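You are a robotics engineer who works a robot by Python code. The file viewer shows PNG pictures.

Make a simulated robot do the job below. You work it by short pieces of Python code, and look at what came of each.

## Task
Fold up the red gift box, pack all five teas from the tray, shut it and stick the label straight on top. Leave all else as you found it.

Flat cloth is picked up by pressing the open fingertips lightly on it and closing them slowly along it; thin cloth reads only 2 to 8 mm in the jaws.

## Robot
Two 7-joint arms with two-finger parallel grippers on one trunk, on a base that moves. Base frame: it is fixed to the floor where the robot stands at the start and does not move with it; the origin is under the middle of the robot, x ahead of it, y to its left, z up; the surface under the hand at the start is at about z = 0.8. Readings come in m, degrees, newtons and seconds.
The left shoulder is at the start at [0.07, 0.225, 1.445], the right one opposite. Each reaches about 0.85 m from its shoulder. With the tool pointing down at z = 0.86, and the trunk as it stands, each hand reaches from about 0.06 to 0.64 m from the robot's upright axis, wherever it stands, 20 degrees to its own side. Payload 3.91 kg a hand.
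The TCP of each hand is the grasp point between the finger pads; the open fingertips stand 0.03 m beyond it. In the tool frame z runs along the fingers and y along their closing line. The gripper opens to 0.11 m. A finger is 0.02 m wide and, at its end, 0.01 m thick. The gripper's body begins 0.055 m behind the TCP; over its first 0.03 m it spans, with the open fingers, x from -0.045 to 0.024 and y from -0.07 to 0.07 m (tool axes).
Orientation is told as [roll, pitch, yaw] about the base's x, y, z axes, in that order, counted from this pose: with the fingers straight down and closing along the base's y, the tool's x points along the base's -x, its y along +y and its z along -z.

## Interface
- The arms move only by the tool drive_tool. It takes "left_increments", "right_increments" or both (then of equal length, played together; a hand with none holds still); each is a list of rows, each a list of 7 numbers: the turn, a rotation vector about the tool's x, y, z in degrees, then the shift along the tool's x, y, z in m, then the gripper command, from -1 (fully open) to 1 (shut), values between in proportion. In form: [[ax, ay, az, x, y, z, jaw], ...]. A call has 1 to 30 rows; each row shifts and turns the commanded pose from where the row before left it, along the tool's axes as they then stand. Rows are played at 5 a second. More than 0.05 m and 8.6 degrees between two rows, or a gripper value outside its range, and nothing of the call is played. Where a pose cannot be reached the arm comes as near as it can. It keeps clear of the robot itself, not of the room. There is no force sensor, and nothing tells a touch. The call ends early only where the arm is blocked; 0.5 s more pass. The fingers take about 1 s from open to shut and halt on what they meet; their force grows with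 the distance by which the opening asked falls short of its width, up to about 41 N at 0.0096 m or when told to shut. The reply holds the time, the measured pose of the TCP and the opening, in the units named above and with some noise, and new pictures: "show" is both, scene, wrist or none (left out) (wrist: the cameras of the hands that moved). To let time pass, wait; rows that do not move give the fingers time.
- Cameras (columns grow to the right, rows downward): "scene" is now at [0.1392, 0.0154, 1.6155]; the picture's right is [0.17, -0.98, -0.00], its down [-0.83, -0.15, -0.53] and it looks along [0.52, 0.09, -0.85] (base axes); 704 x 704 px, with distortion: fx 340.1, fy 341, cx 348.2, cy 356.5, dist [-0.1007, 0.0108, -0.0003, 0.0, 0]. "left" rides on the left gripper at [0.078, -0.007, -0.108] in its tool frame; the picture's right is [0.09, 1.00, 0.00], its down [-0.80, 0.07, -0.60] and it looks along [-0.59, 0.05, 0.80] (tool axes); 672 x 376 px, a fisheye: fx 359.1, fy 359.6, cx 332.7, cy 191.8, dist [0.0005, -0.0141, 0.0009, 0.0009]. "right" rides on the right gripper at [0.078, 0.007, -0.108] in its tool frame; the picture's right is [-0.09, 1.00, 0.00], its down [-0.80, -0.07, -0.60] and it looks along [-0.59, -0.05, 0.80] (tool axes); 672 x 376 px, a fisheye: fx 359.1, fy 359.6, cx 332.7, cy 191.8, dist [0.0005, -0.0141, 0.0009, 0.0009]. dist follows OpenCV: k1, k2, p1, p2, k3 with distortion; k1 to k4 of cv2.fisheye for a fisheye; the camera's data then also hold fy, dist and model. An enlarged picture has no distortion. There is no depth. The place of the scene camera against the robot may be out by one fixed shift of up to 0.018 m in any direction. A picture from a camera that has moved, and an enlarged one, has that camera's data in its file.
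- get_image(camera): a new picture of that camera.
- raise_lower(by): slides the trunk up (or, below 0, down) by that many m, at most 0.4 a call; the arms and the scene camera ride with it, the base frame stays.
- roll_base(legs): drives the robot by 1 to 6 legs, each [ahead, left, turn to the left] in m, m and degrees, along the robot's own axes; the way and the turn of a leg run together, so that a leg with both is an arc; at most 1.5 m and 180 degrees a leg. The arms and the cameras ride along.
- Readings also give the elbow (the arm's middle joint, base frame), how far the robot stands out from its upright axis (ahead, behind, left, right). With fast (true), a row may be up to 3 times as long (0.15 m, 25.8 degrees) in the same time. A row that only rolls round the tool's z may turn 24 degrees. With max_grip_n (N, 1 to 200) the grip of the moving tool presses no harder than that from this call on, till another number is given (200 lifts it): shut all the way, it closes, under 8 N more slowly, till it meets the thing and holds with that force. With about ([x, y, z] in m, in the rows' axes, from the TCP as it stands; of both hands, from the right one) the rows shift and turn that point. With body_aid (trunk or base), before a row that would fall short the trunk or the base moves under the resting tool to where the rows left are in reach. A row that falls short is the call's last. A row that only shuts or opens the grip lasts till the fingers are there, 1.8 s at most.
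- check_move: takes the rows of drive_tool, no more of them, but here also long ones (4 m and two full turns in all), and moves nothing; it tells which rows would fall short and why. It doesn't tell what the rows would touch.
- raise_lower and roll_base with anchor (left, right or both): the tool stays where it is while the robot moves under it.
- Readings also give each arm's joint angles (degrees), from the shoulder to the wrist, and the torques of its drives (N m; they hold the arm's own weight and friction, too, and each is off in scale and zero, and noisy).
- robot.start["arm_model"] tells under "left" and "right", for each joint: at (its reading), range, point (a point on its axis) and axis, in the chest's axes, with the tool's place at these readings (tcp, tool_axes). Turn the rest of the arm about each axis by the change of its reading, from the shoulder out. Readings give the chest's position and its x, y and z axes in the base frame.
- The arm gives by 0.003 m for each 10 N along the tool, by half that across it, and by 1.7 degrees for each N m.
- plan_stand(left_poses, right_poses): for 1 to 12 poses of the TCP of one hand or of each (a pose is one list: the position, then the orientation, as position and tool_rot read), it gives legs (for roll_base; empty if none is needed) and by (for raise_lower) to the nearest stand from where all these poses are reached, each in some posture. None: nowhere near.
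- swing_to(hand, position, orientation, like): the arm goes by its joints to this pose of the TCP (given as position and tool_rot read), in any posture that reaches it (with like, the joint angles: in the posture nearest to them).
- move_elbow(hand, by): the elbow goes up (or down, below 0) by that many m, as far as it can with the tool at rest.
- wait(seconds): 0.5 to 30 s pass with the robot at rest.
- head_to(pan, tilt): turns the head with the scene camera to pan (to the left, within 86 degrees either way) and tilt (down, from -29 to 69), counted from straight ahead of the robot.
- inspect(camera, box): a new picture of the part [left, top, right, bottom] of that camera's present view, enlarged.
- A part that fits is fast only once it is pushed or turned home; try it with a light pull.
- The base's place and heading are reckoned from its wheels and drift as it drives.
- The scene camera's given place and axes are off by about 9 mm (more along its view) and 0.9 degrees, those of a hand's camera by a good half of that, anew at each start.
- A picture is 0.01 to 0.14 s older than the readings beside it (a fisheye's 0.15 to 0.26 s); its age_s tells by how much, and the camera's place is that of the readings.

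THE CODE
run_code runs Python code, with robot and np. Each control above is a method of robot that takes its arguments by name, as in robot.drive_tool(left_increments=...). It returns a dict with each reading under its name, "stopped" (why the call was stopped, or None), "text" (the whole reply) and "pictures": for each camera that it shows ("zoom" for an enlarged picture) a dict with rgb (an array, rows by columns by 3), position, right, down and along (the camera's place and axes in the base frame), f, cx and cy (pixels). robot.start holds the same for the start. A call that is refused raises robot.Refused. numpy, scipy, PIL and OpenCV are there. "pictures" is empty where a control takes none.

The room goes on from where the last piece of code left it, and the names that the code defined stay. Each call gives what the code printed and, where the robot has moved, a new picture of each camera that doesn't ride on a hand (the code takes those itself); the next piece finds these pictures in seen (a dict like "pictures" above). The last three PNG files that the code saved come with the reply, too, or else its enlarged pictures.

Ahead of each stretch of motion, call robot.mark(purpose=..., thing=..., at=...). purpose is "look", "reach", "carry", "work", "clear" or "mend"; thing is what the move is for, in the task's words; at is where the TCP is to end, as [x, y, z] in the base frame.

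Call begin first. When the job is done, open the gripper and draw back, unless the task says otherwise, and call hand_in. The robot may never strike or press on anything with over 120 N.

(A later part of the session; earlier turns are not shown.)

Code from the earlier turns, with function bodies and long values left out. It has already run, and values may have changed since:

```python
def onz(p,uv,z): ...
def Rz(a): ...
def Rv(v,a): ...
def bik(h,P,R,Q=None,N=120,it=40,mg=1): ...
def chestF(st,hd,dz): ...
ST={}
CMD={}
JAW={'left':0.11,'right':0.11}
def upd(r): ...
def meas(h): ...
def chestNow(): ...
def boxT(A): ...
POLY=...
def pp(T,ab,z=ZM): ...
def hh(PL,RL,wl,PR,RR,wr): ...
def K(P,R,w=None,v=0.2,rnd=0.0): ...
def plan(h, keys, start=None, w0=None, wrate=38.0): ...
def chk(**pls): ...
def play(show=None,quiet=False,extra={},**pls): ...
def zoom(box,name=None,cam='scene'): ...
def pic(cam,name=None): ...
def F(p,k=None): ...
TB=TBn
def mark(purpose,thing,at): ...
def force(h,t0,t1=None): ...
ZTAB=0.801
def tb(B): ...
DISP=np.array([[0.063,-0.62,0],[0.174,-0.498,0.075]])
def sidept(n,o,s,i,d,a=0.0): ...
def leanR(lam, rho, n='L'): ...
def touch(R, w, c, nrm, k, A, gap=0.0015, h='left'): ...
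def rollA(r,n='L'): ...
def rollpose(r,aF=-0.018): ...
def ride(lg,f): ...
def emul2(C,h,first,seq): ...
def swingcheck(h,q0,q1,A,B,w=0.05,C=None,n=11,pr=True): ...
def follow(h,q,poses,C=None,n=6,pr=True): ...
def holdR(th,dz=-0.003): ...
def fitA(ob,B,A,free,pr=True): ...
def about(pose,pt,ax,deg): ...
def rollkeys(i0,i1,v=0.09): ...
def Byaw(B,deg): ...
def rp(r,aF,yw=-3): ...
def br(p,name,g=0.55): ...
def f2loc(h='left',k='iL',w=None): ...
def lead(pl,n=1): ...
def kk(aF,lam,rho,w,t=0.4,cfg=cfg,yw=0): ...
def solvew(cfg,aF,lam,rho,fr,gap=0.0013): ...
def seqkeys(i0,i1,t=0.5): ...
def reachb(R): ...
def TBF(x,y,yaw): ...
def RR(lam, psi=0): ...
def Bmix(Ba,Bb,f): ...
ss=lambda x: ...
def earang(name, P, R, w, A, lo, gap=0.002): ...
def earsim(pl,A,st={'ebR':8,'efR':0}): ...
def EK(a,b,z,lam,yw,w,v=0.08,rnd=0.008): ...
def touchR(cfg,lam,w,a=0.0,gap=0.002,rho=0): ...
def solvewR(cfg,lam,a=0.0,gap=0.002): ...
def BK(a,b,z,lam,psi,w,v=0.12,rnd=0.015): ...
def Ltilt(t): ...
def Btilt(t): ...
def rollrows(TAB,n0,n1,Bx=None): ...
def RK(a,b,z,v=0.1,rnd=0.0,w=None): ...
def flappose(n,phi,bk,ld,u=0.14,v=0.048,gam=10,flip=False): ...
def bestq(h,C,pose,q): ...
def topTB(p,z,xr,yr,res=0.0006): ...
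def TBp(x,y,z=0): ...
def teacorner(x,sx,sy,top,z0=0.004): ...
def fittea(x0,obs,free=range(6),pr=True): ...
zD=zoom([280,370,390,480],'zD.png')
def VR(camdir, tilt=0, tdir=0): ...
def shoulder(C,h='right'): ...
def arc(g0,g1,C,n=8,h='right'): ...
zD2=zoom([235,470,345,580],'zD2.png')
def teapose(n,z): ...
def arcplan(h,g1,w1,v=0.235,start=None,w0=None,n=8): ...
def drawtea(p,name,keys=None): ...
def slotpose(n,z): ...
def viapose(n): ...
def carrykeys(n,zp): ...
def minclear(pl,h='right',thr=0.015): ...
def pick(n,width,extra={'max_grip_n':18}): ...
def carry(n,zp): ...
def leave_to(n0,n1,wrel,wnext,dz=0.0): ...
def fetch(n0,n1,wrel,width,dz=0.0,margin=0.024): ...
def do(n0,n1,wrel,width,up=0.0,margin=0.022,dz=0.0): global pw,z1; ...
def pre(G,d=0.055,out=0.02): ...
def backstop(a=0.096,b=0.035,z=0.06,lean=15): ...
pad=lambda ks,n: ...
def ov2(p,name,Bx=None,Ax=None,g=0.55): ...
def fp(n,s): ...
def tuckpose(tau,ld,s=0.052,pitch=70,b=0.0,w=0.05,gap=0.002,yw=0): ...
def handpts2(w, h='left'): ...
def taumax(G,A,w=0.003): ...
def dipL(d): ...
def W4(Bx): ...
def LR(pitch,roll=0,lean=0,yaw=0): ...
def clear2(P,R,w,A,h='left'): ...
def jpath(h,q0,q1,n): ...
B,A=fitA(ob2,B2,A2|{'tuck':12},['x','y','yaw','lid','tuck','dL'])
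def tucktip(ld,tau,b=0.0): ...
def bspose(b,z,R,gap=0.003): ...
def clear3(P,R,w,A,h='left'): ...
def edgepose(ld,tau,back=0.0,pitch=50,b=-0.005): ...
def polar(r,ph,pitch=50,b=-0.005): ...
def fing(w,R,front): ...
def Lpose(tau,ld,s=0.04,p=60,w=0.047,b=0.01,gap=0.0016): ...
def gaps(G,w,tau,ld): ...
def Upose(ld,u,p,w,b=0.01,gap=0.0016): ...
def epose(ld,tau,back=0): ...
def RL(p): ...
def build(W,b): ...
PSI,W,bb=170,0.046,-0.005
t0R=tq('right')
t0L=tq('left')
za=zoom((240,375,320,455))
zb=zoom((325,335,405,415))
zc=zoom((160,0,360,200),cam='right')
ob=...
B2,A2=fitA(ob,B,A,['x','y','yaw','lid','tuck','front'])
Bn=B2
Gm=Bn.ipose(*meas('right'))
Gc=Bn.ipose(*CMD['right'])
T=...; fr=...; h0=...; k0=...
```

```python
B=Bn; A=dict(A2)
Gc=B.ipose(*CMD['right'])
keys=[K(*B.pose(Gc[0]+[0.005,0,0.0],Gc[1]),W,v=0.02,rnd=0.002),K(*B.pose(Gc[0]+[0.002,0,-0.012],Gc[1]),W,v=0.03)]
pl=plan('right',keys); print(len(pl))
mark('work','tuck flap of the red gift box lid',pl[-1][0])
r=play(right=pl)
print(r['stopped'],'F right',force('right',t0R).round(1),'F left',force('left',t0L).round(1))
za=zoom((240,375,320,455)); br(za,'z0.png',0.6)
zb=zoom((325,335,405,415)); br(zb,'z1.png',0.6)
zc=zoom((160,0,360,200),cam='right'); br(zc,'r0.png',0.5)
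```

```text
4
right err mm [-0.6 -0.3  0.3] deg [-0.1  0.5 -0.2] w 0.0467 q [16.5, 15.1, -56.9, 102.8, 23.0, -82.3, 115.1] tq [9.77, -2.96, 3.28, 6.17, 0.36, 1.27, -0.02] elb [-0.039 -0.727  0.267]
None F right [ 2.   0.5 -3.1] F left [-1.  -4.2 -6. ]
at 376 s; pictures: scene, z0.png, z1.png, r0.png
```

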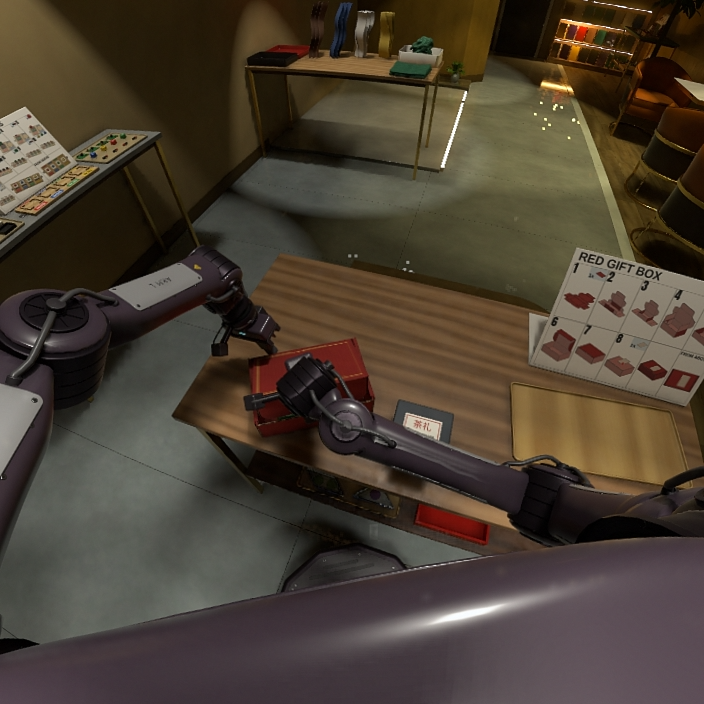

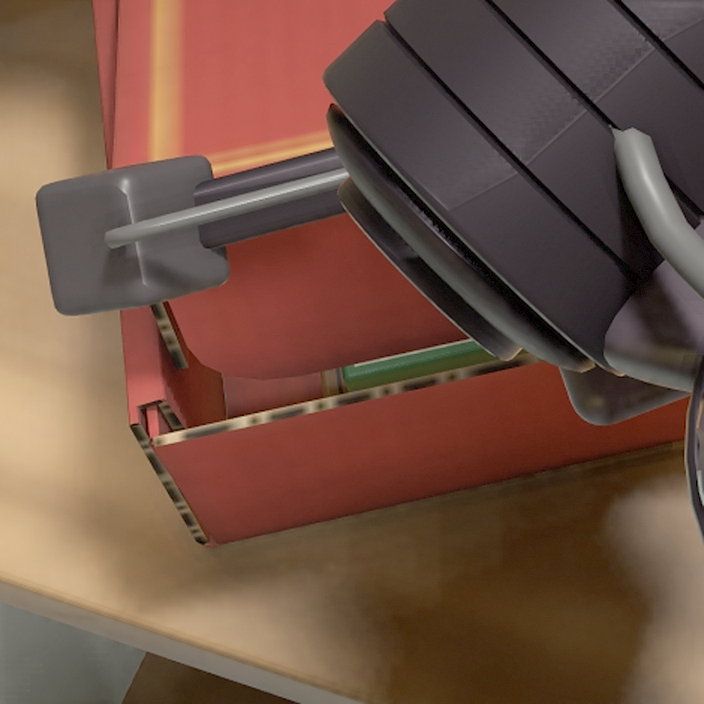

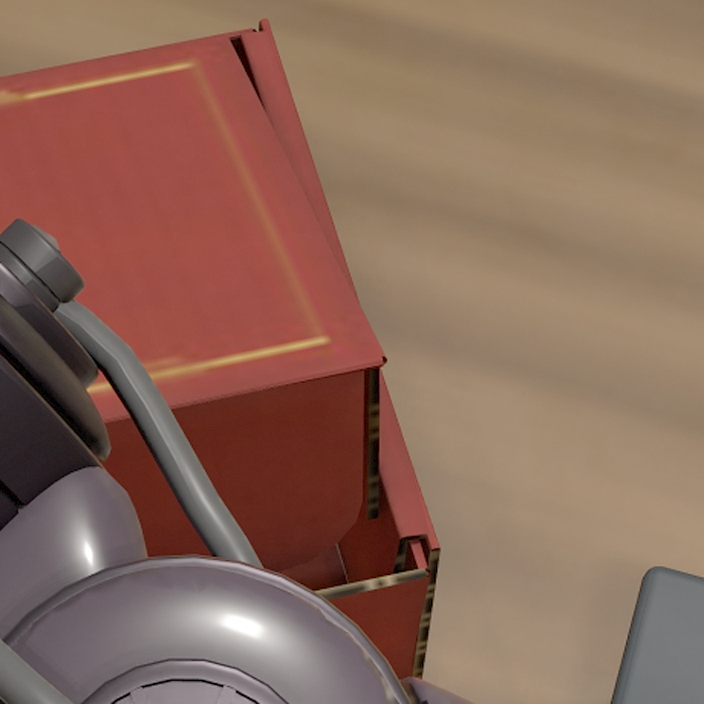

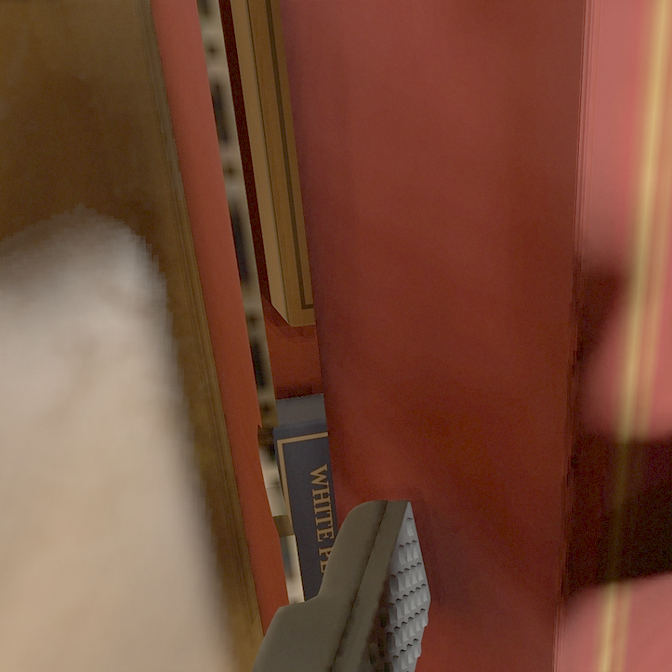

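```python
ob=[(za,'front',(-0.16,0.1195),(156,441)),(za,'tuck',(0.375,0.11),(186,366)),(za,'tuck',(0.3917,0.094),(263,379)),
    (zb,'lid',(0.32,-0.1155),(384,362)),(zb,'tuck',(0.375,-0.11),(368,517)),(zb,'front',(-0.16,-0.1195),(424,573)),(zb,'lid',(0.1605,-0.1155),(231,38)),(za,'front',(-0.0825,0.1195),(208,546))]
B2,A2=fitA(ob,B,A,['x','y','yaw','lid','tuck','front'])
T=boxT(A2); print('tip',pp(T['tuck'],[(0.3917,0)]).round(4),'wall top',pp(T['front'],[(-0.16,0)]).round(4))
B=B2; A=dict(A2)
Gm=B.ipose(*meas('right')); print(Gm[0].round(4),gaps(Gm,W,A['tuck'],A['lid']))
US=[(73,64,W+0.008),(78,74,W+0.024),(90.5,84,W+0.034)]
keys=[K(*B.pose(Gm[0]+[-0.004,0,-0.008],Gm[1]),W,v=0.04,rnd=0.003)]
for ld,p,w in US:
    G=Upose(ld,0.124,p,w,0.003); print(ld,G[0].round(3),gaps(G,w,97,ld)); keys.append(K(*B.pose(*G),w,v=0.04,rnd=0.004))
pl=plan('right',keys,wrate=20); print(len(pl),chk(right=pl))
for P,R,w in pl:
    G=B.ipose(P,R)
    for ld in np.arange(60,95,0.5):
        T=boxT(A|{'lid':ld}); re,off=fing(w,G[1],False); hgt=(-((re+G[0]-T['lid'][:3,3])@T['lid'][:3,:3])[:,2]).min()
        if hgt>=0.0016: break
    print(G[0].round(3),round(w,3),ld,{k:(float(v) if k!='tip' else v) for k,v in gaps(G,w,97,ld).items()})
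```

```text
(array([ 0.1497, -0.2955]), np.float64(31.22)) z 0.8010 rp [0. 0.] {'back': 90.0, 'front': 87.2, 'efL': 90.0, 'lid': 66.2, 'ebL': 90.0, 'oL': 90.0, 'sL': 90.0, 'iL': 90.0, 'ebR': 90.0, 'efR': 90.0, 'oR': 90.0, 'sR': 90.0, 'iR': 90.0, 'dL': 87.4, 'dR': 88.9, 'tuck': 104.3} res [  3  -2  -1 -11   6   2   0   0  -8   1 -12  10  -1  -1  17   2]
tip [[-0.0748  0.      0.0733]] wall top [[-0.0863  0.      0.0787]]
[-0.0641  0.0002  0.1449] {'rear_lid': np.float64(0.2), 'rear_tuck': np.float64(20.7), 'u': np.float64(0.123), 'fr_tuck': np.float64(0.1), 'fr_wall': np.float64(24.4), 'tip': [-0.075, 0.073]}
73 [-0.073 -0.003  0.134] {'rear_lid': np.float64(1.3), 'rear_tuck': np.float64(24.8), 'u': np.float64(0.124), 'fr_tuck': np.float64(7.6), 'fr_wall': np.float64(14.1), 'tip': [-0.082, 0.056]}
78 [-0.082 -0.004  0.127] {'rear_lid': np.float64(1.2), 'rear_tuck': np.float64(28.0), 'u': np.float64(0.124), 'fr_tuck': np.float64(30.2), 'fr_wall': np.float64(22.0), 'tip': [-0.079, 0.041]}
90.5 [-0.088 -0.005  0.106] {'rear_lid': np.float64(1.4), 'rear_tuck': np.float64(29.1), 'u': np.float64(0.124), 'fr_tuck': np.float64(46.2), 'fr_wall': np.float64(36.3), 'tip': [-0.067, 0.007]}
8 every row is in reach
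[-0.067  0.     0.138] 0.046 71.5 {'rear_lid': 3.8, 'rear_tuck': 26.2, 'u': 0.123, 'fr_tuck': 0.0, 'fr_wall': 17.3, 'tip': [-0.083, 0.06]}
[-0.072 -0.002  0.135] 0.052 73.5 {'rear_lid': 3.7, 'rear_tuck': 26.9, 'u': 0.123, 'fr_tuck': 4.9, 'fr_wall': 13.6, 'tip': [-0.082, 0.054]}
[-0.076 -0.003  0.132] 0.058 75.0 {'rear_lid': 3.0, 'rear_tuck': 27.4, 'u': 0.124, 'fr_tuck': 13.5, 'fr_wall': 15.1, 'tip': [-0.081, 0.05]}
[-0.079 -0.003  0.13 ] 0.064 77.0 {'rear_lid': 3.2, 'rear_tuck': 28.5, 'u': 0.124, 'fr_tuck': 22.1, 'fr_wall': 16.8, 'tip': [-0.08, 0.044]}
[-0.082 -0.004  0.126] 0.07 79.5 {'rear_lid': 3.1, 'rear_tuck': 29.4, 'u': 0.124, 'fr_tuck': 30.4, 'fr_wall': 21.5, 'tip': [-0.078, 0.037]}
[-0.084 -0.004  0.12 ] 0.073 83.0 {'rear_lid': 3.0, 'rear_tuck': 30.4, 'u': 0.123, 'fr_tuck': 35.8, 'fr_wall': 25.3, 'tip': [-0.075, 0.027]}
[-0.086 -0.005  0.113] 0.077 87.5 {'rear_lid': 3.9, 'rear_tuck': 30.8, 'u': 0.123, 'fr_tuck': 41.0, 'fr_wall': 30.5, 'tip': [-0.071, 0.015]}
[-0.088 -0.005  0.106] 0.08 91.5 {'rear_lid': 3.6, 'rear_tuck': 29.4, 'u': 0.124, 'fr_tuck': 45.9, 'fr_wall': 36.3, 'tip': [-0.066, 0.005]}
at 376 s; pictures: scene
```

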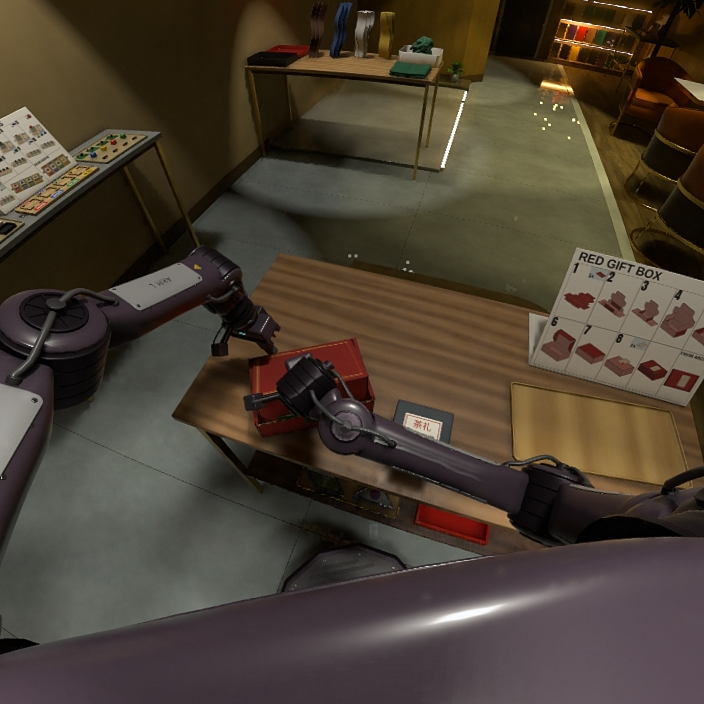

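```python
for k in keys: k['v']=0.03
pl=plan('right',keys,wrate=16); print(len(pl))
print('hand-hand',min(hh(*CMD['left'],JAW['left'],P,R,w) for P,R,w in pl))
mark('work','lid of the red gift box',pl[-1][0])
r=play(right=pl)
print(r['stopped'],'F right',force('right',t0R).round(1),'F left',force('left',t0L).round(1))
A['lid']=90; A['tuck']=88
z=zoom((215,320,395,460)); br(z,'z0.png',0.6); ov2(z,'z1.png')
p2=pic('right'); br(p2,'r0.png',0.6)
```

```text
10
hand-hand 0.06649239671008407
right err mm [1.5 0.2 0.7] deg [-0.1 -0.1 -0.1] w 0.0799 q [8.8, -0.4, -36.9, 93.0, 14.3, -95.3, 100.8] tq [9.62, -5.15, 0.74, 7.26, 0.04, 0.24, 0.03] elb [-0.101 -0.675  0.255]
None F right [-3.8  2.5  0.2] F left [ 2.  -1.  -3.7]
at 379 s; pictures: scene, z0.png, z1.png, r0.png
```

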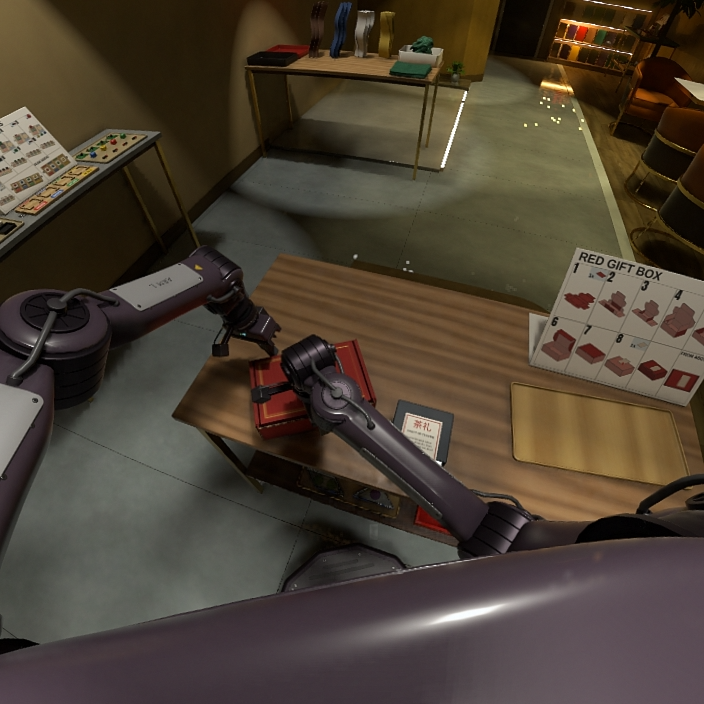

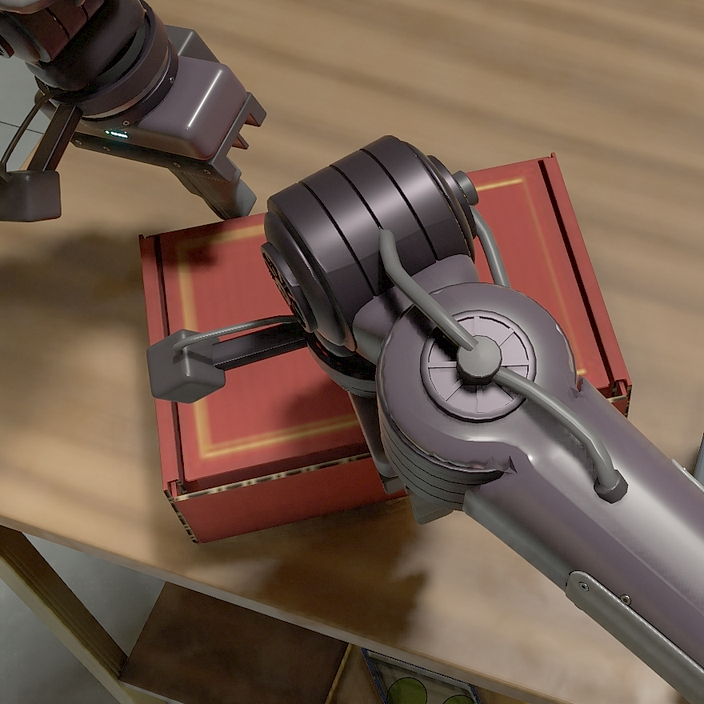

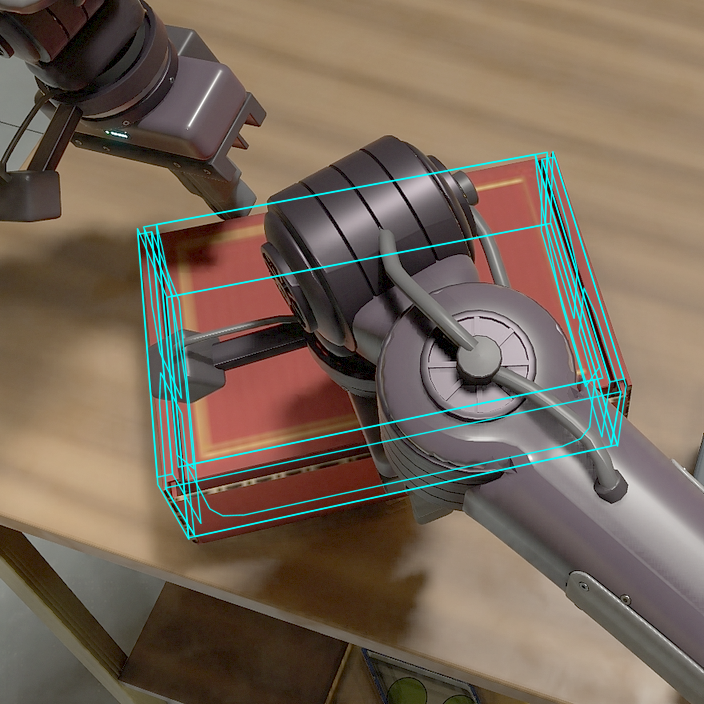

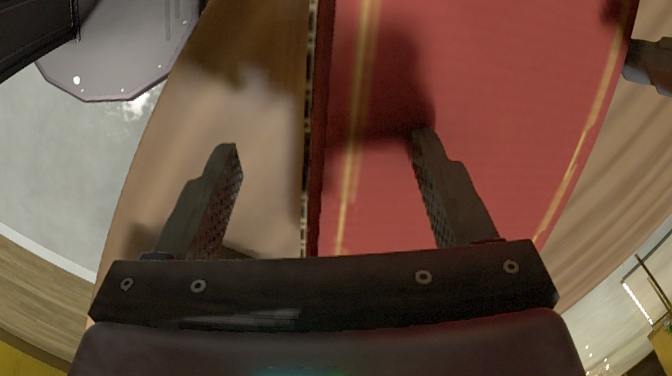

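```python
za=zoom((240,385,310,455)); br(za,'z0.png',0.6)
zb=zoom((325,335,395,405)); br(zb,'z1.png',0.6)
p2=pic('left'); br(p2,'r0.png',0.6)
```

```text
at 379 s; pictures: z0.png, z1.png, r0.png
```

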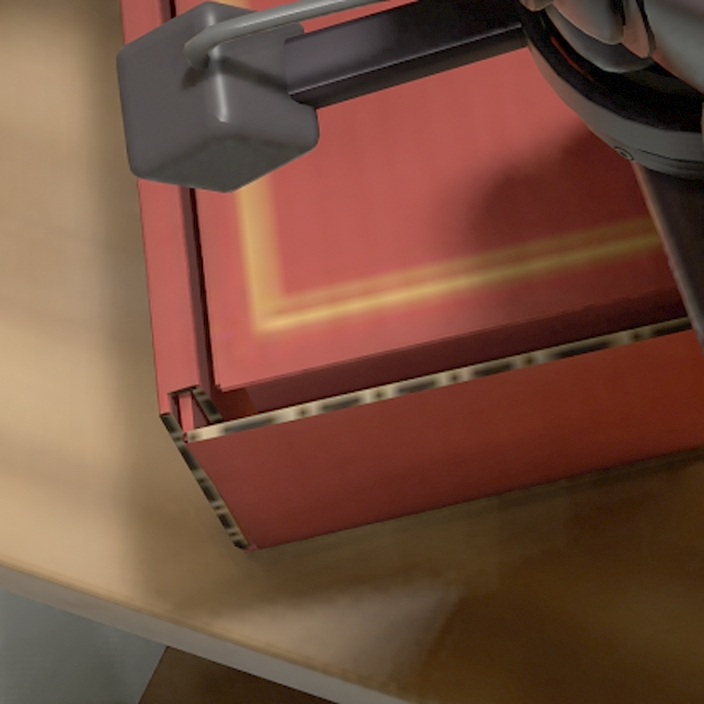

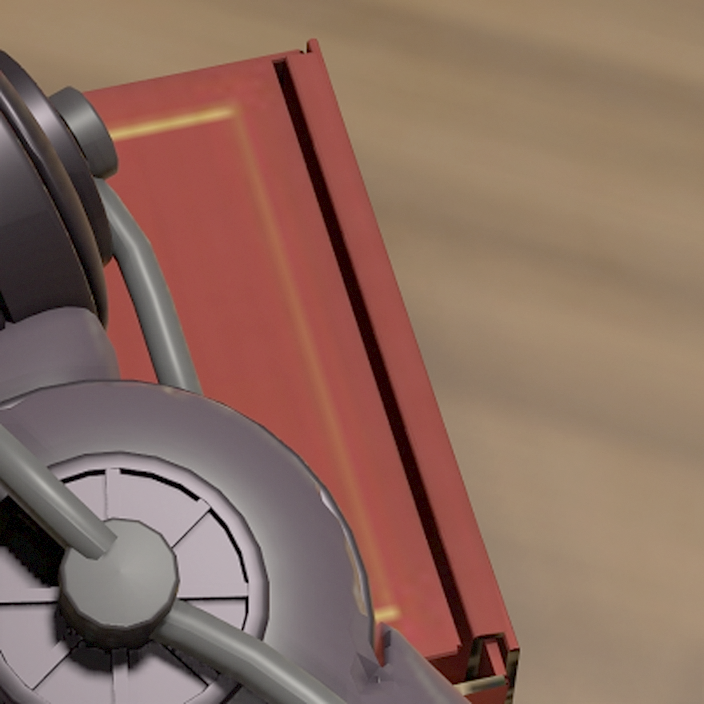

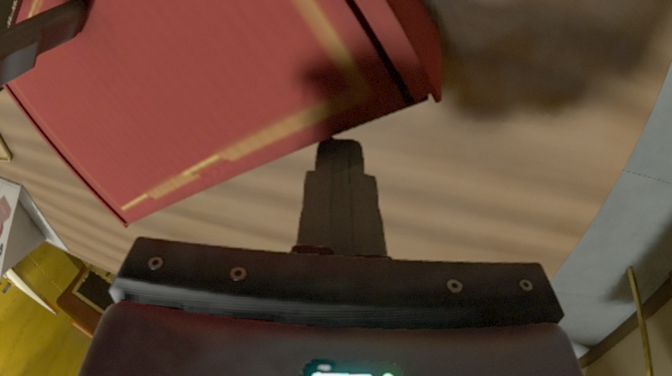

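```python
br(zD,'z0.png',0.7); br(zD2,'z1.png',0.7)
zs=zoom((585,325,704,410)); br(zs,'r0.png',0.8)
print(DISP)
```

```text
[[ 0.063 -0.62   0.   ]
 [ 0.174 -0.498  0.075]]
at 379 s; pictures: z0.png, z1.png, r0.png
```

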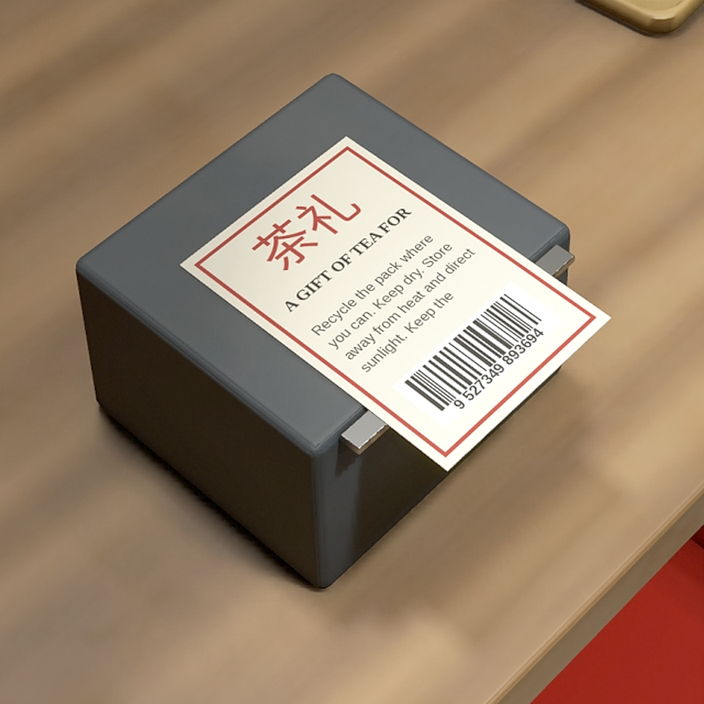

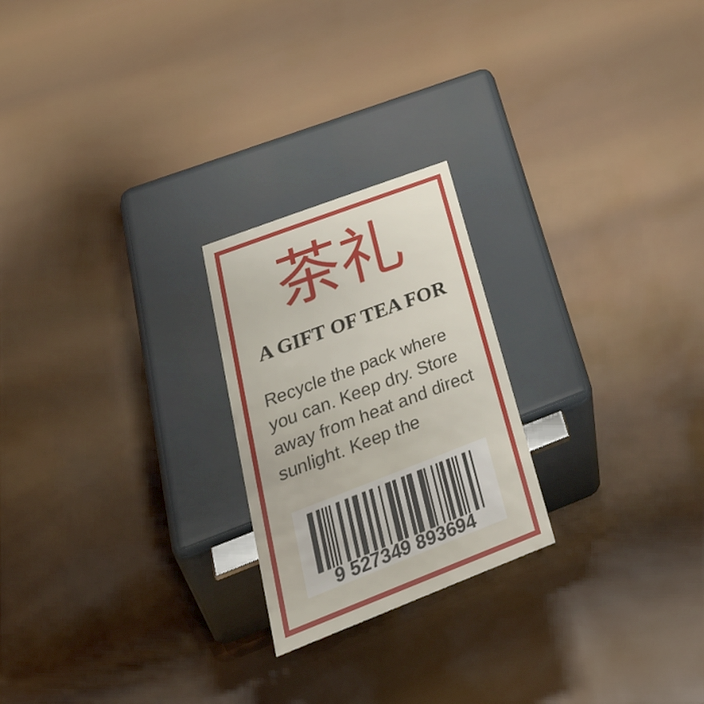

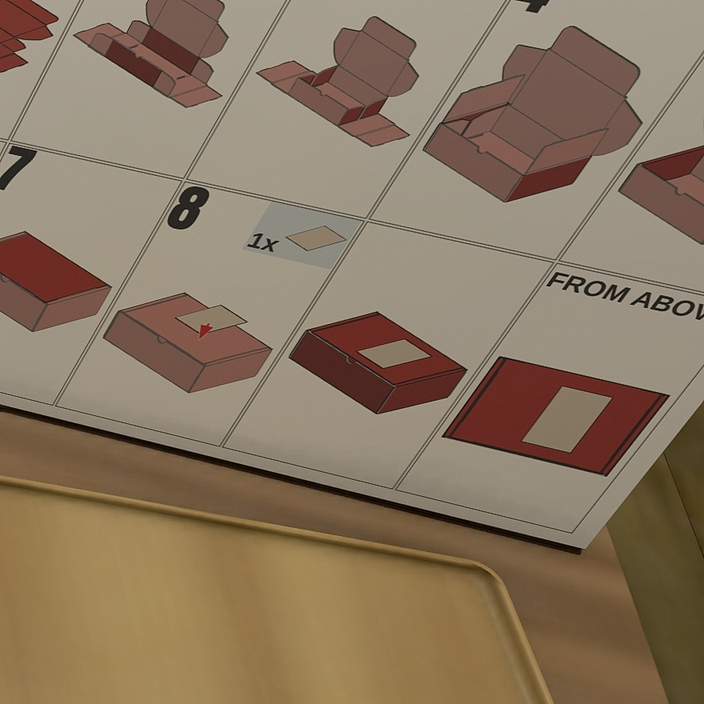

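```python
zs=zoom((654,352,704,402)); br(zs,'z0.png',0.8)
zs2=zoom((600,345,670,395)); br(zs2,'z1.png',0.8)
```

```text
at 379 s; pictures: z0.png, z1.png
```

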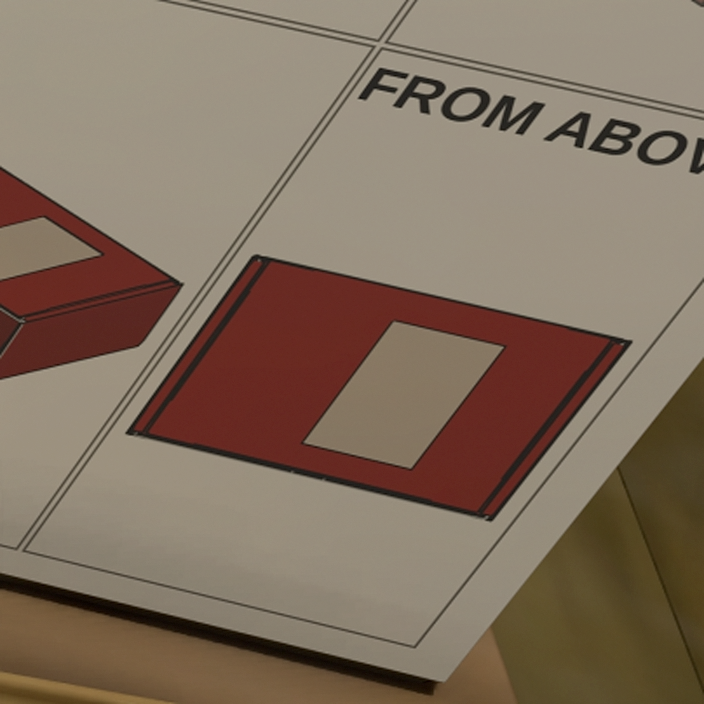

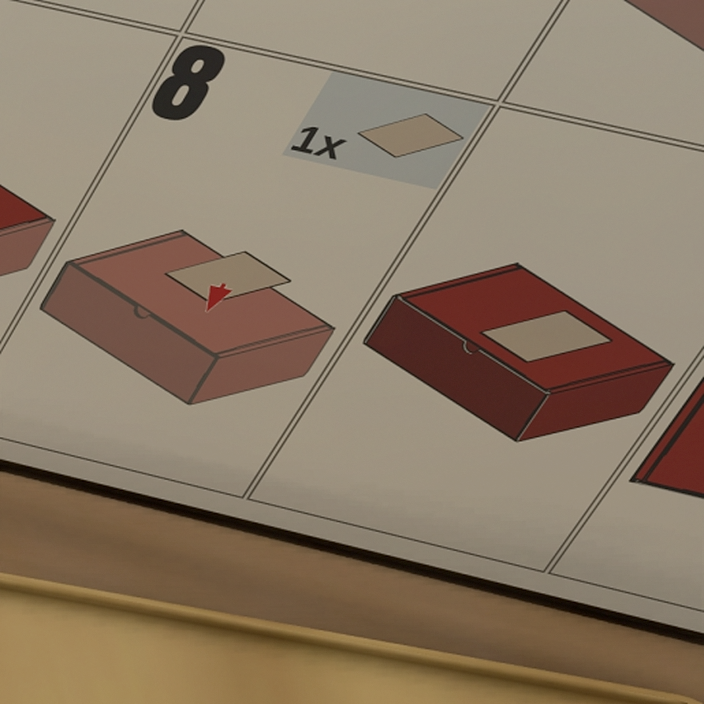

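```python
import cv2
H=cv2.getPerspectiveTransform(np.float32([(255,255),(631,342),(492,520),(127,433)]),np.float32([(0.084,0.1285),(0.084,-0.1285),(-0.084,-0.1285),(-0.084,0.1285)]))
q=cv2.perspectiveTransform(np.float32([[(393,321),(505,346),(412,469),(302,443)]]),H)[0]; print(q.round(4),q.mean(0))
print(cv2.perspectiveTransform(np.float32([[(293,472),(325,479)]]),H)[0])
print({k:v for k,v in ST.items() if k not in('pictures','text')})
```

```text
[[ 0.0571  0.0186]
 [ 0.058  -0.0577]
 [-0.058  -0.0583]
 [-0.058   0.0186]] [-0.0002 -0.0197]
[[-0.0835  0.0111]
 [-0.083  -0.0112]]
{'stopped': None, 'clock': 378.8, 'left_position': [0.615, 0.147, 0.8949], 'left_tool_rot': [-13.4, -9.2, -23.6], 'left_gripper_width': 0.0002, 'left_joint angles': [79.2, 3.5, -124.8, 35.4, -46.0, 32.3, 102.7], 'left_joint torques': [25.46, -1.14, 2.51, -2.59, 0.34, 0.39, 0.03], 'left_elbow': [0.3293, 0.2509, 1.2785], 'right_position': [0.4541, 0.0334, 0.9076], 'right_tool_rot': [6.0, -1.2, -68.6], 'right_gripper_width': 0.0799, 'right_joint angles': [8.8, -0.4, -36.9, 93.0, 14.3, -95.3, 100.8], 'right_joint torques': [9.62, -5.15, 0.74, 7.26, 0.04, 0.24, 0.03], 'right_elbow': [0.1736, -0.2175, 1.0557], 'trunk travel left (down, up)': [-0.842, 0.098], 'robot x, y, heading': [0.0069, -0.0343, 9.6], 'stands out': [0.68, 0.265, 0.307, 0.29], 'chest position': [0.013, -0.0313, 1.3456], 'chest axes': [[0.9856, 0.1688, -0.004], [-0.1688, 0.9856, -0.0003], [0.0039, 0.0009, 1.0]], 'head pan, tilt': [-12.0, 54.9], 'arm_model': {'left': {'at': [7.26, 0.66, 5.44, 88.78, -0.28, -95.95, -5.2], 'range': [[-66.0, 170.0], [-23.0, 147.0], [-147.0, 147.0], [2.0, 144.0], [-84.0, 84.0], [-115.0, 115.0], [-172.0, 172.0]], 'point': [[0.0656, 0.1544, 0.0005], [0.0656, 0.2244, 0.0005], [0.0773, 0.2255, -0.0888], [0.1242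, 0.2299, -0.2944], [0.4084, 0.2571, -0.2832], [0.4826, 0.2639, -0.2751], [0.4829, 0.2639, -0.3301]], 'axis': [[0.0, -1.0, -0.0004], [0.9916, -0.0001, 0.1295], [-0.1295, -0.0119, 0.9915], [0.0955, -0.9954, 0.0006], [-0.1084, -0.0098, 0.9941], [0.0908, -0.9959, 0.0], [-0.0051, -0.0004, 1.0]], 'slides': [False, False, False, False, False, False, False], 'tcp': [0.4836, 0.264, -0.4651], 'tool_axes': [[-1.0, -0.0001, -0.0051], [-0.0001, 1.0, 0.0004], [0.0051, 0.0004, -1.0]]}, 'right': {'at': [-3.79, -4.83, -5.48, 105.82, -22.88, -103.4, 27.49], 'range': [[-66.0, 170.0], [-23.0, 147.0], [-147.0, 147.0], [2.0, 144.0], [-84.0, 84.0], [-115.0, 115.0], [-172.0, 172.0]], 'point': [[0.0656, -0.1556, 0.0003], [0.0656, -0.2256, 0.0003], [0.06, -0.218, -0.0892], [0.0667, -0.1983, -0.2991], [0.3483, -0.1766, -0.2563], [0.4129, -0.143, -0.2385], [0.4132, -0.1429, -0.2935]], 'axis': [[0.0, -1.0, -0.0004], [-0.998, 0.0, 0.063], [-0.0628, 0.0846, -0.9944], [0.0901, -0.9919, -0.0901], [0.2106, 0.1074, -0.9717], [0.4615, -0.8872, 0.002], [0.0051, 0.0005, -1.0]], 'slides': [False, False, False, False, False, False, False], 'tcp': [0.4139, -0.1429, -0.4285], 'tool_axes': [[-1.0, 0.0001, -0.0051], [0.0001, 1.0, 0.0005], [0.0051, 0.0005, -1.0]]}}, "left joints allow a turn about the tool's z of": [290.0, -90.0], "right joints allow a turn about the tool's z of": [120.0, -130.0], 'left hand out of reach, approached as far as the arm can': 'row 1', 'stopped in row 7 (right hand)': 'the arm was blocked; the commanded pose is now the measured one'}
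at 379 s; pictures: none, as the robot has not moved
```

```python
ob=[(za,'front',(-0.16,0.1195),(187,438)),(za,'front',(-0.0825,0.1195),(251,549)),(za,'lid',(0.32,0.1155),(216,388)),
    (zb,'front',(-0.16,-0.1195),(503,683)),(zb,'lid',(0.32,-0.1155),(460,648)),(zb,'lid',(0.163,-0.1155),(274,62))]
B2,A2=fitA(ob,B,A,['x','y','yaw','front'])
B=B2; A=dict(A2)
def RH(yaw_t,pitch,cam=1):
    # tool along table direction yaw_t, pitched down, jaws vertical, camera to the left (cam=1) or right
    zt=np.array([np.cos(np.radians(pitch)),0,-np.sin(np.radians(pitch))]); xt=np.array([0,1.,0])*cam
    return Rz(TB.ang+yaw_t)@np.c_[xt,np.cross(zt,xt),zt]
byaw=tb(B)[1]
Rg=RH(0,3); Pg=TBp(0.021,-0.5615,0.0735); Rp=RH(byaw,10); Pp=B.p([-0.0675,-0.019,0.096])
Rseq=[(Pg-0.06*Rg[:,2],Rg),(Pg,Rg),(Pg-0.04*Rg[:,2]+[0,0,0.05],Rg),(Pp+[0,0,0.03],Rp),(Pp,Rp),(Pp-0.06*Rp[:,2],Rp)]
def Lp(a,b,pitch,yaw=0,roll=0):
    R=LR(pitch,roll,0,yaw); return B.pose(np.array([a,b,0.081])-0.03*R[:,2],R)
print(LR(60).round(2))
def bq(h,C,pose,N=60,lim=88):
    Q,e,mg,pts=bik(h,*C.ipose(*pose),N=N,it=30); ok=(e<0.001)&(np.abs(Q[:,5])<lim)
    if not ok.any(): return None,-1,None
    i=np.argmax(np.where(ok,mg,-1)); return Q[i],mg[i],pts[i]
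import time; t=time.time(); res=[]
for sx in (-0.46,-0.52,-0.58):
  for sy in (-0.56,-0.46,-0.38):
    for hd in (10,29):
      for dz in (-0.1,-0.25):
        C=chestF((sx,sy),hd,dz); ms=[];dm=9
        for ps in (Rseq[0],Rseq[1],Rseq[4],Rseq[5]):
            q,m,pts=bq('right',C,ps,N=30); ms.append(round(float(m)))
            dm=min(dm,np.linalg.norm(C.inv(ps[0]-0.22*ps[1][:,2])[:2]))
        ml=[round(float(bq('left',C,Lp(0.04,-0.019,p,-20),N=30)[1])) for p in (50,70)]
        print(sx,sy,hd,dz,ms,round(dm,2),ml)
print(time.time()-t)
```

```text
(array([ 0.1452, -0.3002]), np.float64(32.04)) z 0.8010 rp [0. 0.] {'back': 90.0, 'front': 87.0, 'efL': 90.0, 'lid': 90.0, 'ebL': 90.0, 'oL': 90.0, 'sL': 90.0, 'iL': 90.0, 'ebR': 90.0, 'efR': 90.0, 'oR': 90.0, 'sR': 90.0, 'iR': 90.0, 'dL': 87.4, 'dR': 88.9, 'tuck': 88.0} res [ 12  -1  22   8  -3  -3 -11   3   0  -2  -1   3]
[[-0.87  0.    0.5 ]
 [ 0.    1.    0.  ]
 [-0.5   0.   -0.87]]
-0.46 -0.56 10 -0.1 [22, 25, 22, 30] 0.2 [47, 35]
-0.46 -0.56 10 -0.25 [22, 18, 35, 33] 0.2 [41, 11]
-0.46 -0.56 29 -0.1 [18, 22, 37, 36] 0.2 [18, -1]
-0.46 -0.56 29 -0.25 [16, 19, 44, 33] 0.2 [26, 6]
-0.46 -0.46 10 -0.1 [29, 34, 40, 47] 0.23 [39, 26]
-0.46 -0.46 10 -0.25 [24, 29, 45, 33] 0.23 [37, 18]
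-0.46 -0.46 29 -0.1 [28, 30, 48, 46] 0.23 [7, -1]
-0.46 -0.46 29 -0.25 [14, 21, 32, 22] 0.23 [15, -1]
-0.46 -0.38 10 -0.1 [36, 41, 48, 52] 0.27 [28, 15]
-0.46 -0.38 10 -0.25 [20, 26, 37, 26] 0.27 [29, 14]
-0.46 -0.38 29 -0.1 [23, 29, 52, 44] 0.27 [-1, -1]
-0.46 -0.38 29 -0.25 [10, 16, 24, 17] 0.27 [4, -1]
-0.52 -0.56 10 -0.1 [14, 23, 15, 28] 0.26 [38, 5]
-0.52 -0.56 10 -0.25 [20, 28, 32, 37] 0.26 [41, 26]
-0.52 -0.56 29 -0.1 [25, 25, 37, 41] 0.26 [-1, -1]
-0.52 -0.56 29 -0.25 [25, 29, 49, 40] 0.26 [10, -1]
-0.52 -0.46 10 -0.1 [34, 34, 28, 44] 0.28 [27, -1]
-0.52 -0.46 10 -0.25 [27, 35, 44, 28] 0.28 [34, 17]
-0.52 -0.46 29 -0.1 [31, 29, 48, 49] 0.28 [-1, -1]
-0.52 -0.46 29 -0.25 [20, 26, 40, 29] 0.28 [-1, -1]
-0.52 -0.38 10 -0.1 [37, 41, 43, 46] 0.32 [15, -1]
-0.52 -0.38 10 -0.25 [26, 33, 46, 35] 0.32 [23, 8]
-0.52 -0.38 29 -0.1 [29, 35, 44, 48] 0.32 [-1, -1]
-0.52 -0.38 29 -0.25 [16, 23, 33, 24] 0.32 [-1, -1]
-0.58 -0.56 10 -0.1 [25, 23, -1, 22] 0.32 [-1, -1]
-0.58 -0.56 10 -0.25 [27, 26, 29, 20] 0.32 [33, -1]
-0.58 -0.56 29 -0.1 [25, 29, 33, 41] 0.32 [-1, -1]
-0.58 -0.56 29 -0.25 [27, 29, 46, 47] 0.32 [-1, -1]
-0.58 -0.46 10 -0.1 [36, 35, 28, 35] 0.34 [-1, -1]
-0.58 -0.46 10 -0.25 [35, 37, 38, 47] 0.34 [22, -1]
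-0.58 -0.46 29 -0.1 [29, 37, 46, 50] 0.34 [-1, -1]
-0.58 -0.46 29 -0.25 [26, 34, 42, 36] 0.34 [-1, -1]
-0.58 -0.38 10 -0.1 [41, 42, 38, 47] 0.37 [-1, -1]
-0.58 -0.38 10 -0.25 [33, 42, 45, 44] 0.37 [10, -1]
-0.58 -0.38 29 -0.1 [35, 30, 50, 52] 0.37 [-1, -1]
-0.58 -0.38 29 -0.25 [23, 32, 43, 31] 0.37 [-1, -1]
13.048283815383911
at 379 s; pictures: none, as the robot has not moved
```

```python
mark('look','floor behind the robot, before rolling back for the label',CMD['right'][0])
r=upd(robot.head_to(pan=86,tilt=42))
print(r['clock'])
```

```text
380.9
at 381 s; pictures: scene
```

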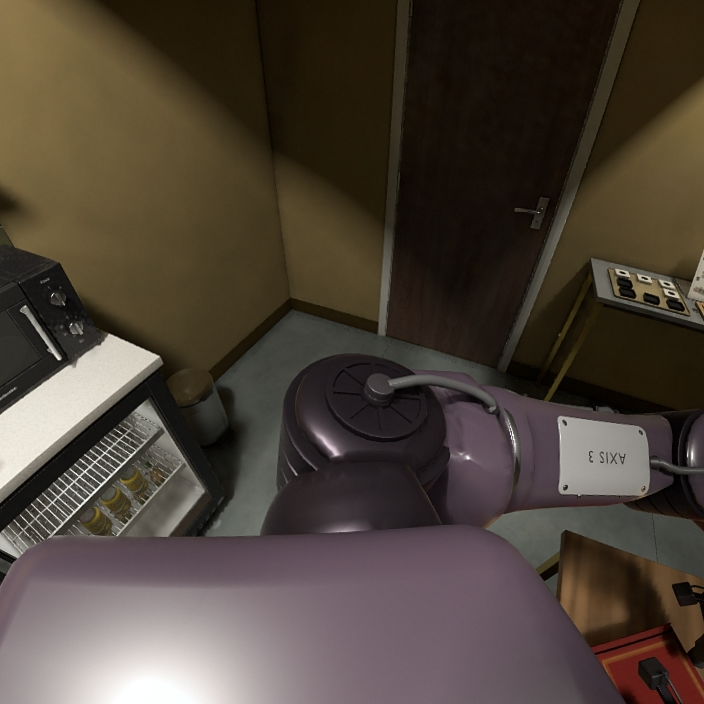

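```python
pb=pic('scene')
print('floor',[TB.inv(onz(F(pb),uv,0.0))[:2].round(2) for uv in [(224,498),(192,533),(291,310),(210,445)]])
for zt in (0.8,0.85,0.9,0.95): print(zt,[TB.inv(onz(F(pb),uv,zt))[:2].round(2) for uv in [(163,360),(80,430),(0,500)]])
x,y,h=ST['robot x, y, heading']; print(TB.inv([x,y,0])[:2],h-TB.ang)
```

```text
floor [array([[-1.16, -0.06, -0.8 ]]), array([[-1.18, -0.25, -0.8 ]]), array([[-1.71,  1.39, -0.8 ]]), array([[-1.42,  0.14, -0.8 ]])]
0.8 [array([[-1.22,  0.02, -0.  ]]), array([[-1.21, -0.3 , -0.  ]]), array([[-1.21, -0.54, -0.  ]])]
0.85 [array([[-1.16, -0.01,  0.05]]), array([[-1.15, -0.31,  0.05]]), array([[-1.15, -0.53,  0.05]])]
0.9 [array([[-1.1 , -0.04,  0.1 ]]), array([[-1.09, -0.32,  0.1 ]]), array([[-1.09, -0.52,  0.1 ]])]
0.95 [array([[-1.04, -0.07,  0.15]]), array([[-1.03, -0.32,  0.15]]), array([[-1.03, -0.52,  0.15]])]
[-0.32   -0.5586] 29.26147788904872
at 381 s; pictures: none, as the robot has not moved
```

```python
mark('look','lid of the red gift box',CMD['right'][0])
r=upd(robot.head_to(pan=-8,tilt=48)); print(r['clock'])
qL=np.array(ST['left_joint angles']); qR=np.array(ST['right_joint angles'])
def Lp(a,b,R,z=0.081): return B.pose(np.array([a,b,z])-0.03*R[:,2],R)
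def Llean(lean,az,roll):
    # wrist leans by lean towards box direction az (deg from +a towards +b)
    return Rv([-np.sin(np.radians(az)),np.cos(np.radians(az)),0],lean)@Rz(-roll)@RR(0,90)
for st,hd,dz in [((-0.52,-0.47),10,-0.1),((-0.52,-0.47),10,-0.2),((-0.50,-0.45),8,-0.1),((-0.50,-0.45),8,-0.18)]:
    C=chestF(st,hd,dz); print(st,hd,dz)
    for lean in (20,30,40):
        out=[]
        for roll in (0,35,70):
            R=Llean(lean,140,roll); q,m=bestq('left',C,Lp(0.035,-0.019,R),qL); out.append((roll,None if q is None else q.round().astype(int).tolist(),round(float(m))))
        print('  ',lean,out)
```

```text
383.0
(-0.52, -0.47) 10 -0.1
   20 [(0, [63, -11, -17, 7, -15, -49, 54], 5), (35, [63, -11, -17, 7, -15, -49, 19], 5), (70, None, -1)]
   30 [(0, [64, 3, -77, 29, -40, -19, 120], 26), (35, [64, 3, -74, 29, -40, -21, 83], 26), (70, [72, 2, -103, 30, -38, -5, 73], 25)]
   40 [(0, [60, 13, -83, 47, -27, -22, 124], 36), (35, [63, 13, -89, 47, -26, -20, 94], 36), (70, [71, 11, -109, 47, -24, -13, 78], 34)]
(-0.52, -0.47) 10 -0.2
   20 [(0, [86, -6, -119, 24, -54, 17, 154], 17), (35, [89, -5, -128, 30, -48, 22, 128], 18), (70, [89, -5, -129, 30, -48, 23, 93], 18)]
   30 [(0, [77, 11, -87, 47, -52, -17, 140], 32), (35, [80, 11, -95, 48, -50, -12, 111], 34), (70, [82, 11, -99, 48, -49, -9, 79], 34)]
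   40 [(0, [65, 20, -74, 61, -40, -30, 129], 43), (35, [71, 20, -85, 62, -39, -25, 102], 43), (70, [76, 19, -94, 62, -38, -21, 74], 42)]
(-0.5, -0.45) 8 -0.1
   20 [(0, [75, -6, -118, 22, -46, 11, 154], 17), (35, [78, -5, -127, 26, -42, 15, 128], 18), (70, [78, -5, -127, 26, -42, 15, 93], 18)]
   30 [(0, [63, 11, -80, 45, -41, -24, 129], 34), (35, [66, 11, -87, 45, -41, -20, 100], 34), (70, [71, 10, -101, 46, -39, -13, 76], 33)]
   40 [(0, [60, 19, -85, 57, -26, -27, 129], 42), (35, [59, 19, -84, 57, -26, -27, 94], 42), (70, [70, 17, -104, 58, -25, -21, 76], 40)]
(-0.5, -0.45) 8 -0.18
   20 [(0, [81, 4, -97, 37, -59, -5, 147], 25), (35, [83, 4, -104, 39, -57, 0, 117], 27), (70, [84, 4, -106, 39, -56, 1, 83], 27)]
   30 [(0, [69, 16, -77, 56, -52, -28, 137], 32), (35, [83, 14, -106, 58, -45, -11, 123], 37), (70, [82, 15, -104, 58, -46, -12, 86], 38)]
   40 [(0, [62, 23, -74, 68, -38, -34, 131], 41), (35, [70, 23, -88, 69, -37, -29, 107], 46), (70, [72, 23, -91, 69, -36, -27, 74], 46)]
at 383 s; pictures: scene
```

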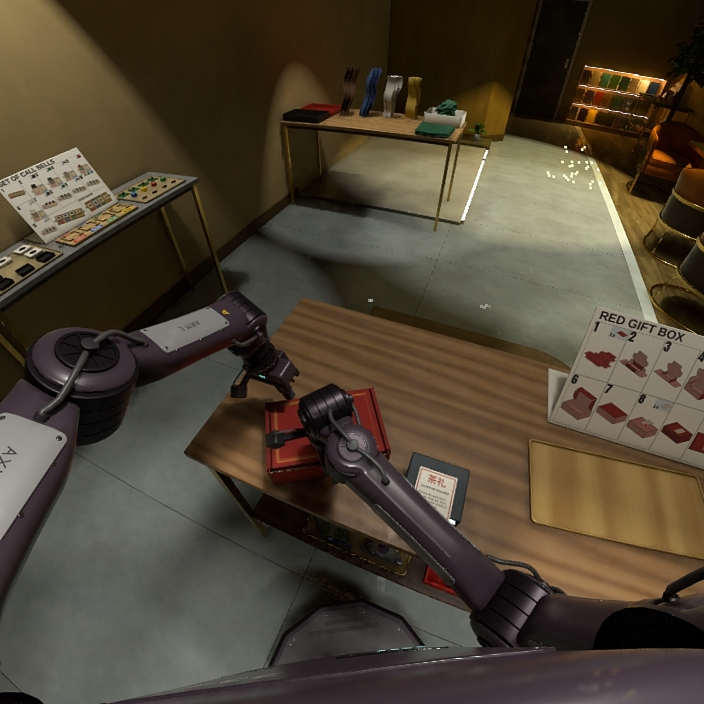

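```python
STN=((-0.52,-0.46),9,-0.1); C2=chestF(*STN); Cn=chestNow()
RLp=Llean(32,140,35)
Lw=B.pose(np.array([0.0,0.15,0.20]),RLp); Lw_now=Cn.pose(*C2.ipose(*Lw)); print('left wait now (box frame)',B.inv(Lw_now[0]).round(3),TB.inv(Lw_now[0]).round(3))
PL0,RL0_=CMD['left']; up=B.R@np.array([0.012,0.004,0.05])
plL=plan('left',[K(PL0+up,RL0_,0.0,v=0.12,rnd=0.02),K(*Lw_now,0.0,v=0.2)]); print(len(plL),chk(left=plL))
qLw=follow('left',qL,[(PL0+up,RL0_),Lw_now])
print('left clear',minclear(plL,'left',0.02))
follow('left',qLw,[Lp(0.035,-0.019,RLp,0.11),Lp(0.035,-0.019,RLp),Lp(-0.045,-0.019,RLp)],C=C2)
# right arm
for ps in Rseq:
    q,m=bestq('right',C2,ps,[0,10,-20,100,0,0,100]); print(None if q is None else q.round(),m)
print(emul2(C2,'right',[(CMD['right'][0]+[0,0,0.06],CMD['right'][1])],Rseq))
print('table edge',[TB.inv(onz(F(seen['scene']|{'hd':9.6,'k':'S'}),uv,ZTAB)).round(3) for uv in [(186,452),(330,530),(450,586)]])
```

```text
left wait now (box frame) [0.105 0.192 0.198] [ 0.133 -0.082  0.198]
7 every row is in reach
    -> [  84.    4. -125.   36.  -50.   36.  102.] e 0.000 m 22 [-0.11 -0.18  0.5 ]
    -> [  89.   43. -112.   87.  -39.  -14.  119.] e 0.000 m 35 [-0.26 -0.05  0.53]
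left clear {'fing:back': 12.2, 'fing:lid': 12.2}
    -> [  78.    7. -111.   44.  -36.   -6.  119.] e 0.000 m 30 [-0.2  -0.16  0.48]
    -> [  74.    4. -113.   38.  -33.   -4.  118.] e 0.000 m 27 [-0.21 -0.18  0.46]
    -> [  76.   13. -111.   64.  -35.  -20.  126.] e 0.000 m 36 [-0.21 -0.14  0.47]
[-16.  11. -33.  83.  46.  16. 109.] 33.56409142050633
[ -4.  12. -38.  73.  48.  10. 115.] 35.45669799466431
[-16.  14. -34.  93.  45.   8. 105.] 37.00386237834935
[ 16.   6. -41.  67.  12.   1. 108.] 28.928190792045548
[ 18.   5. -44.  59.  15.   5. 111.] 28.11639140347161
[  9.  14. -46.  76.  18.   1. 111.] 36.67022561773137
every row is in reach
table edge [array([[-0.003, -0.004,  0.   ]]), array([[-0.026, -0.385,  0.   ]]), array([[-0.038, -0.634,  0.   ]])]
at 383 s; pictures: scene
```

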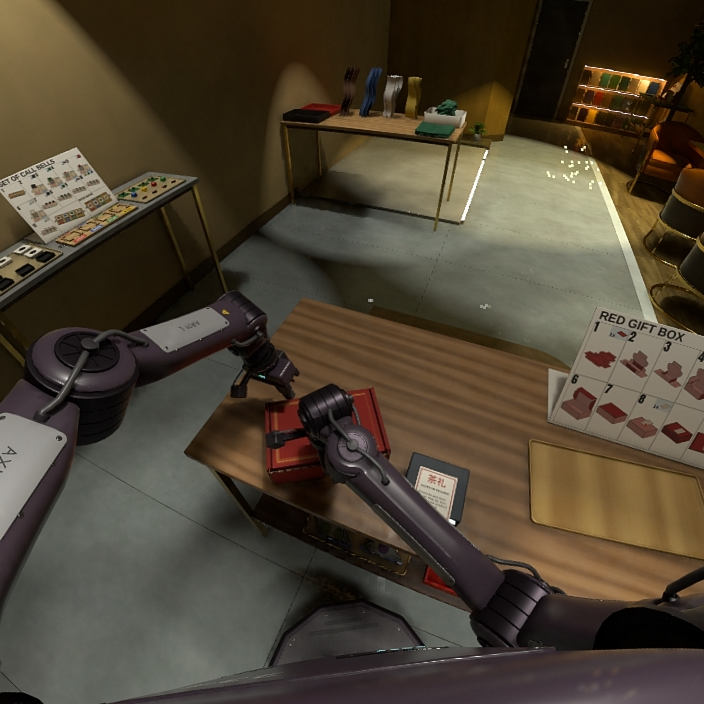

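```python
PR0,RR0=CMD['right']
plR=[(PR0,RR0,JAW['right'])]*10+plan('right',[K(PR0+[0,0,0.015],RR0,None,v=0.03,rnd=0.004),K(PR0+[0,0,0.06],RR0,None,v=0.12)])
print(len(plR),chk(left=plL,right=plR))
mark('clear','lid of the red gift box',plR[-1][0])
r=play(left=plL,right=plR); print(r['stopped'],r['clock'])
z=zoom((240,365,410,500)); br(z,'z0.png',0.6); ov2(z,'z1.png')
p2=pic('left'); br(p2,'r0.png',0.6)
```

```text
15 every row is in reach
left err mm [ 0.9 -1.2  1.5] deg [-0.3  0.  -0.2] w 0.0002 q [92.5, 42.5, -116.4, 88.7, -37.0, -12.8, 121.7] tq [21.6, -0.16, 6.35, -0.31, 0.72, -0.32, 0.03] elb [-0.258 -0.047  0.547]
right err mm [ 0.4 -0.7  0.9] deg [-0.2 -0.  -0.1] w 0.0798 q [10.9, -0.6, -35.7, 100.5, 9.2, -104.7, 105.1] tq [9.15, -4.51, 0.81, 7.81, 0.04, 0.06, 0.04] elb [-0.091 -0.669  0.254]
None 387.0
at 387 s; pictures: scene, z0.png, z1.png, r0.png
```

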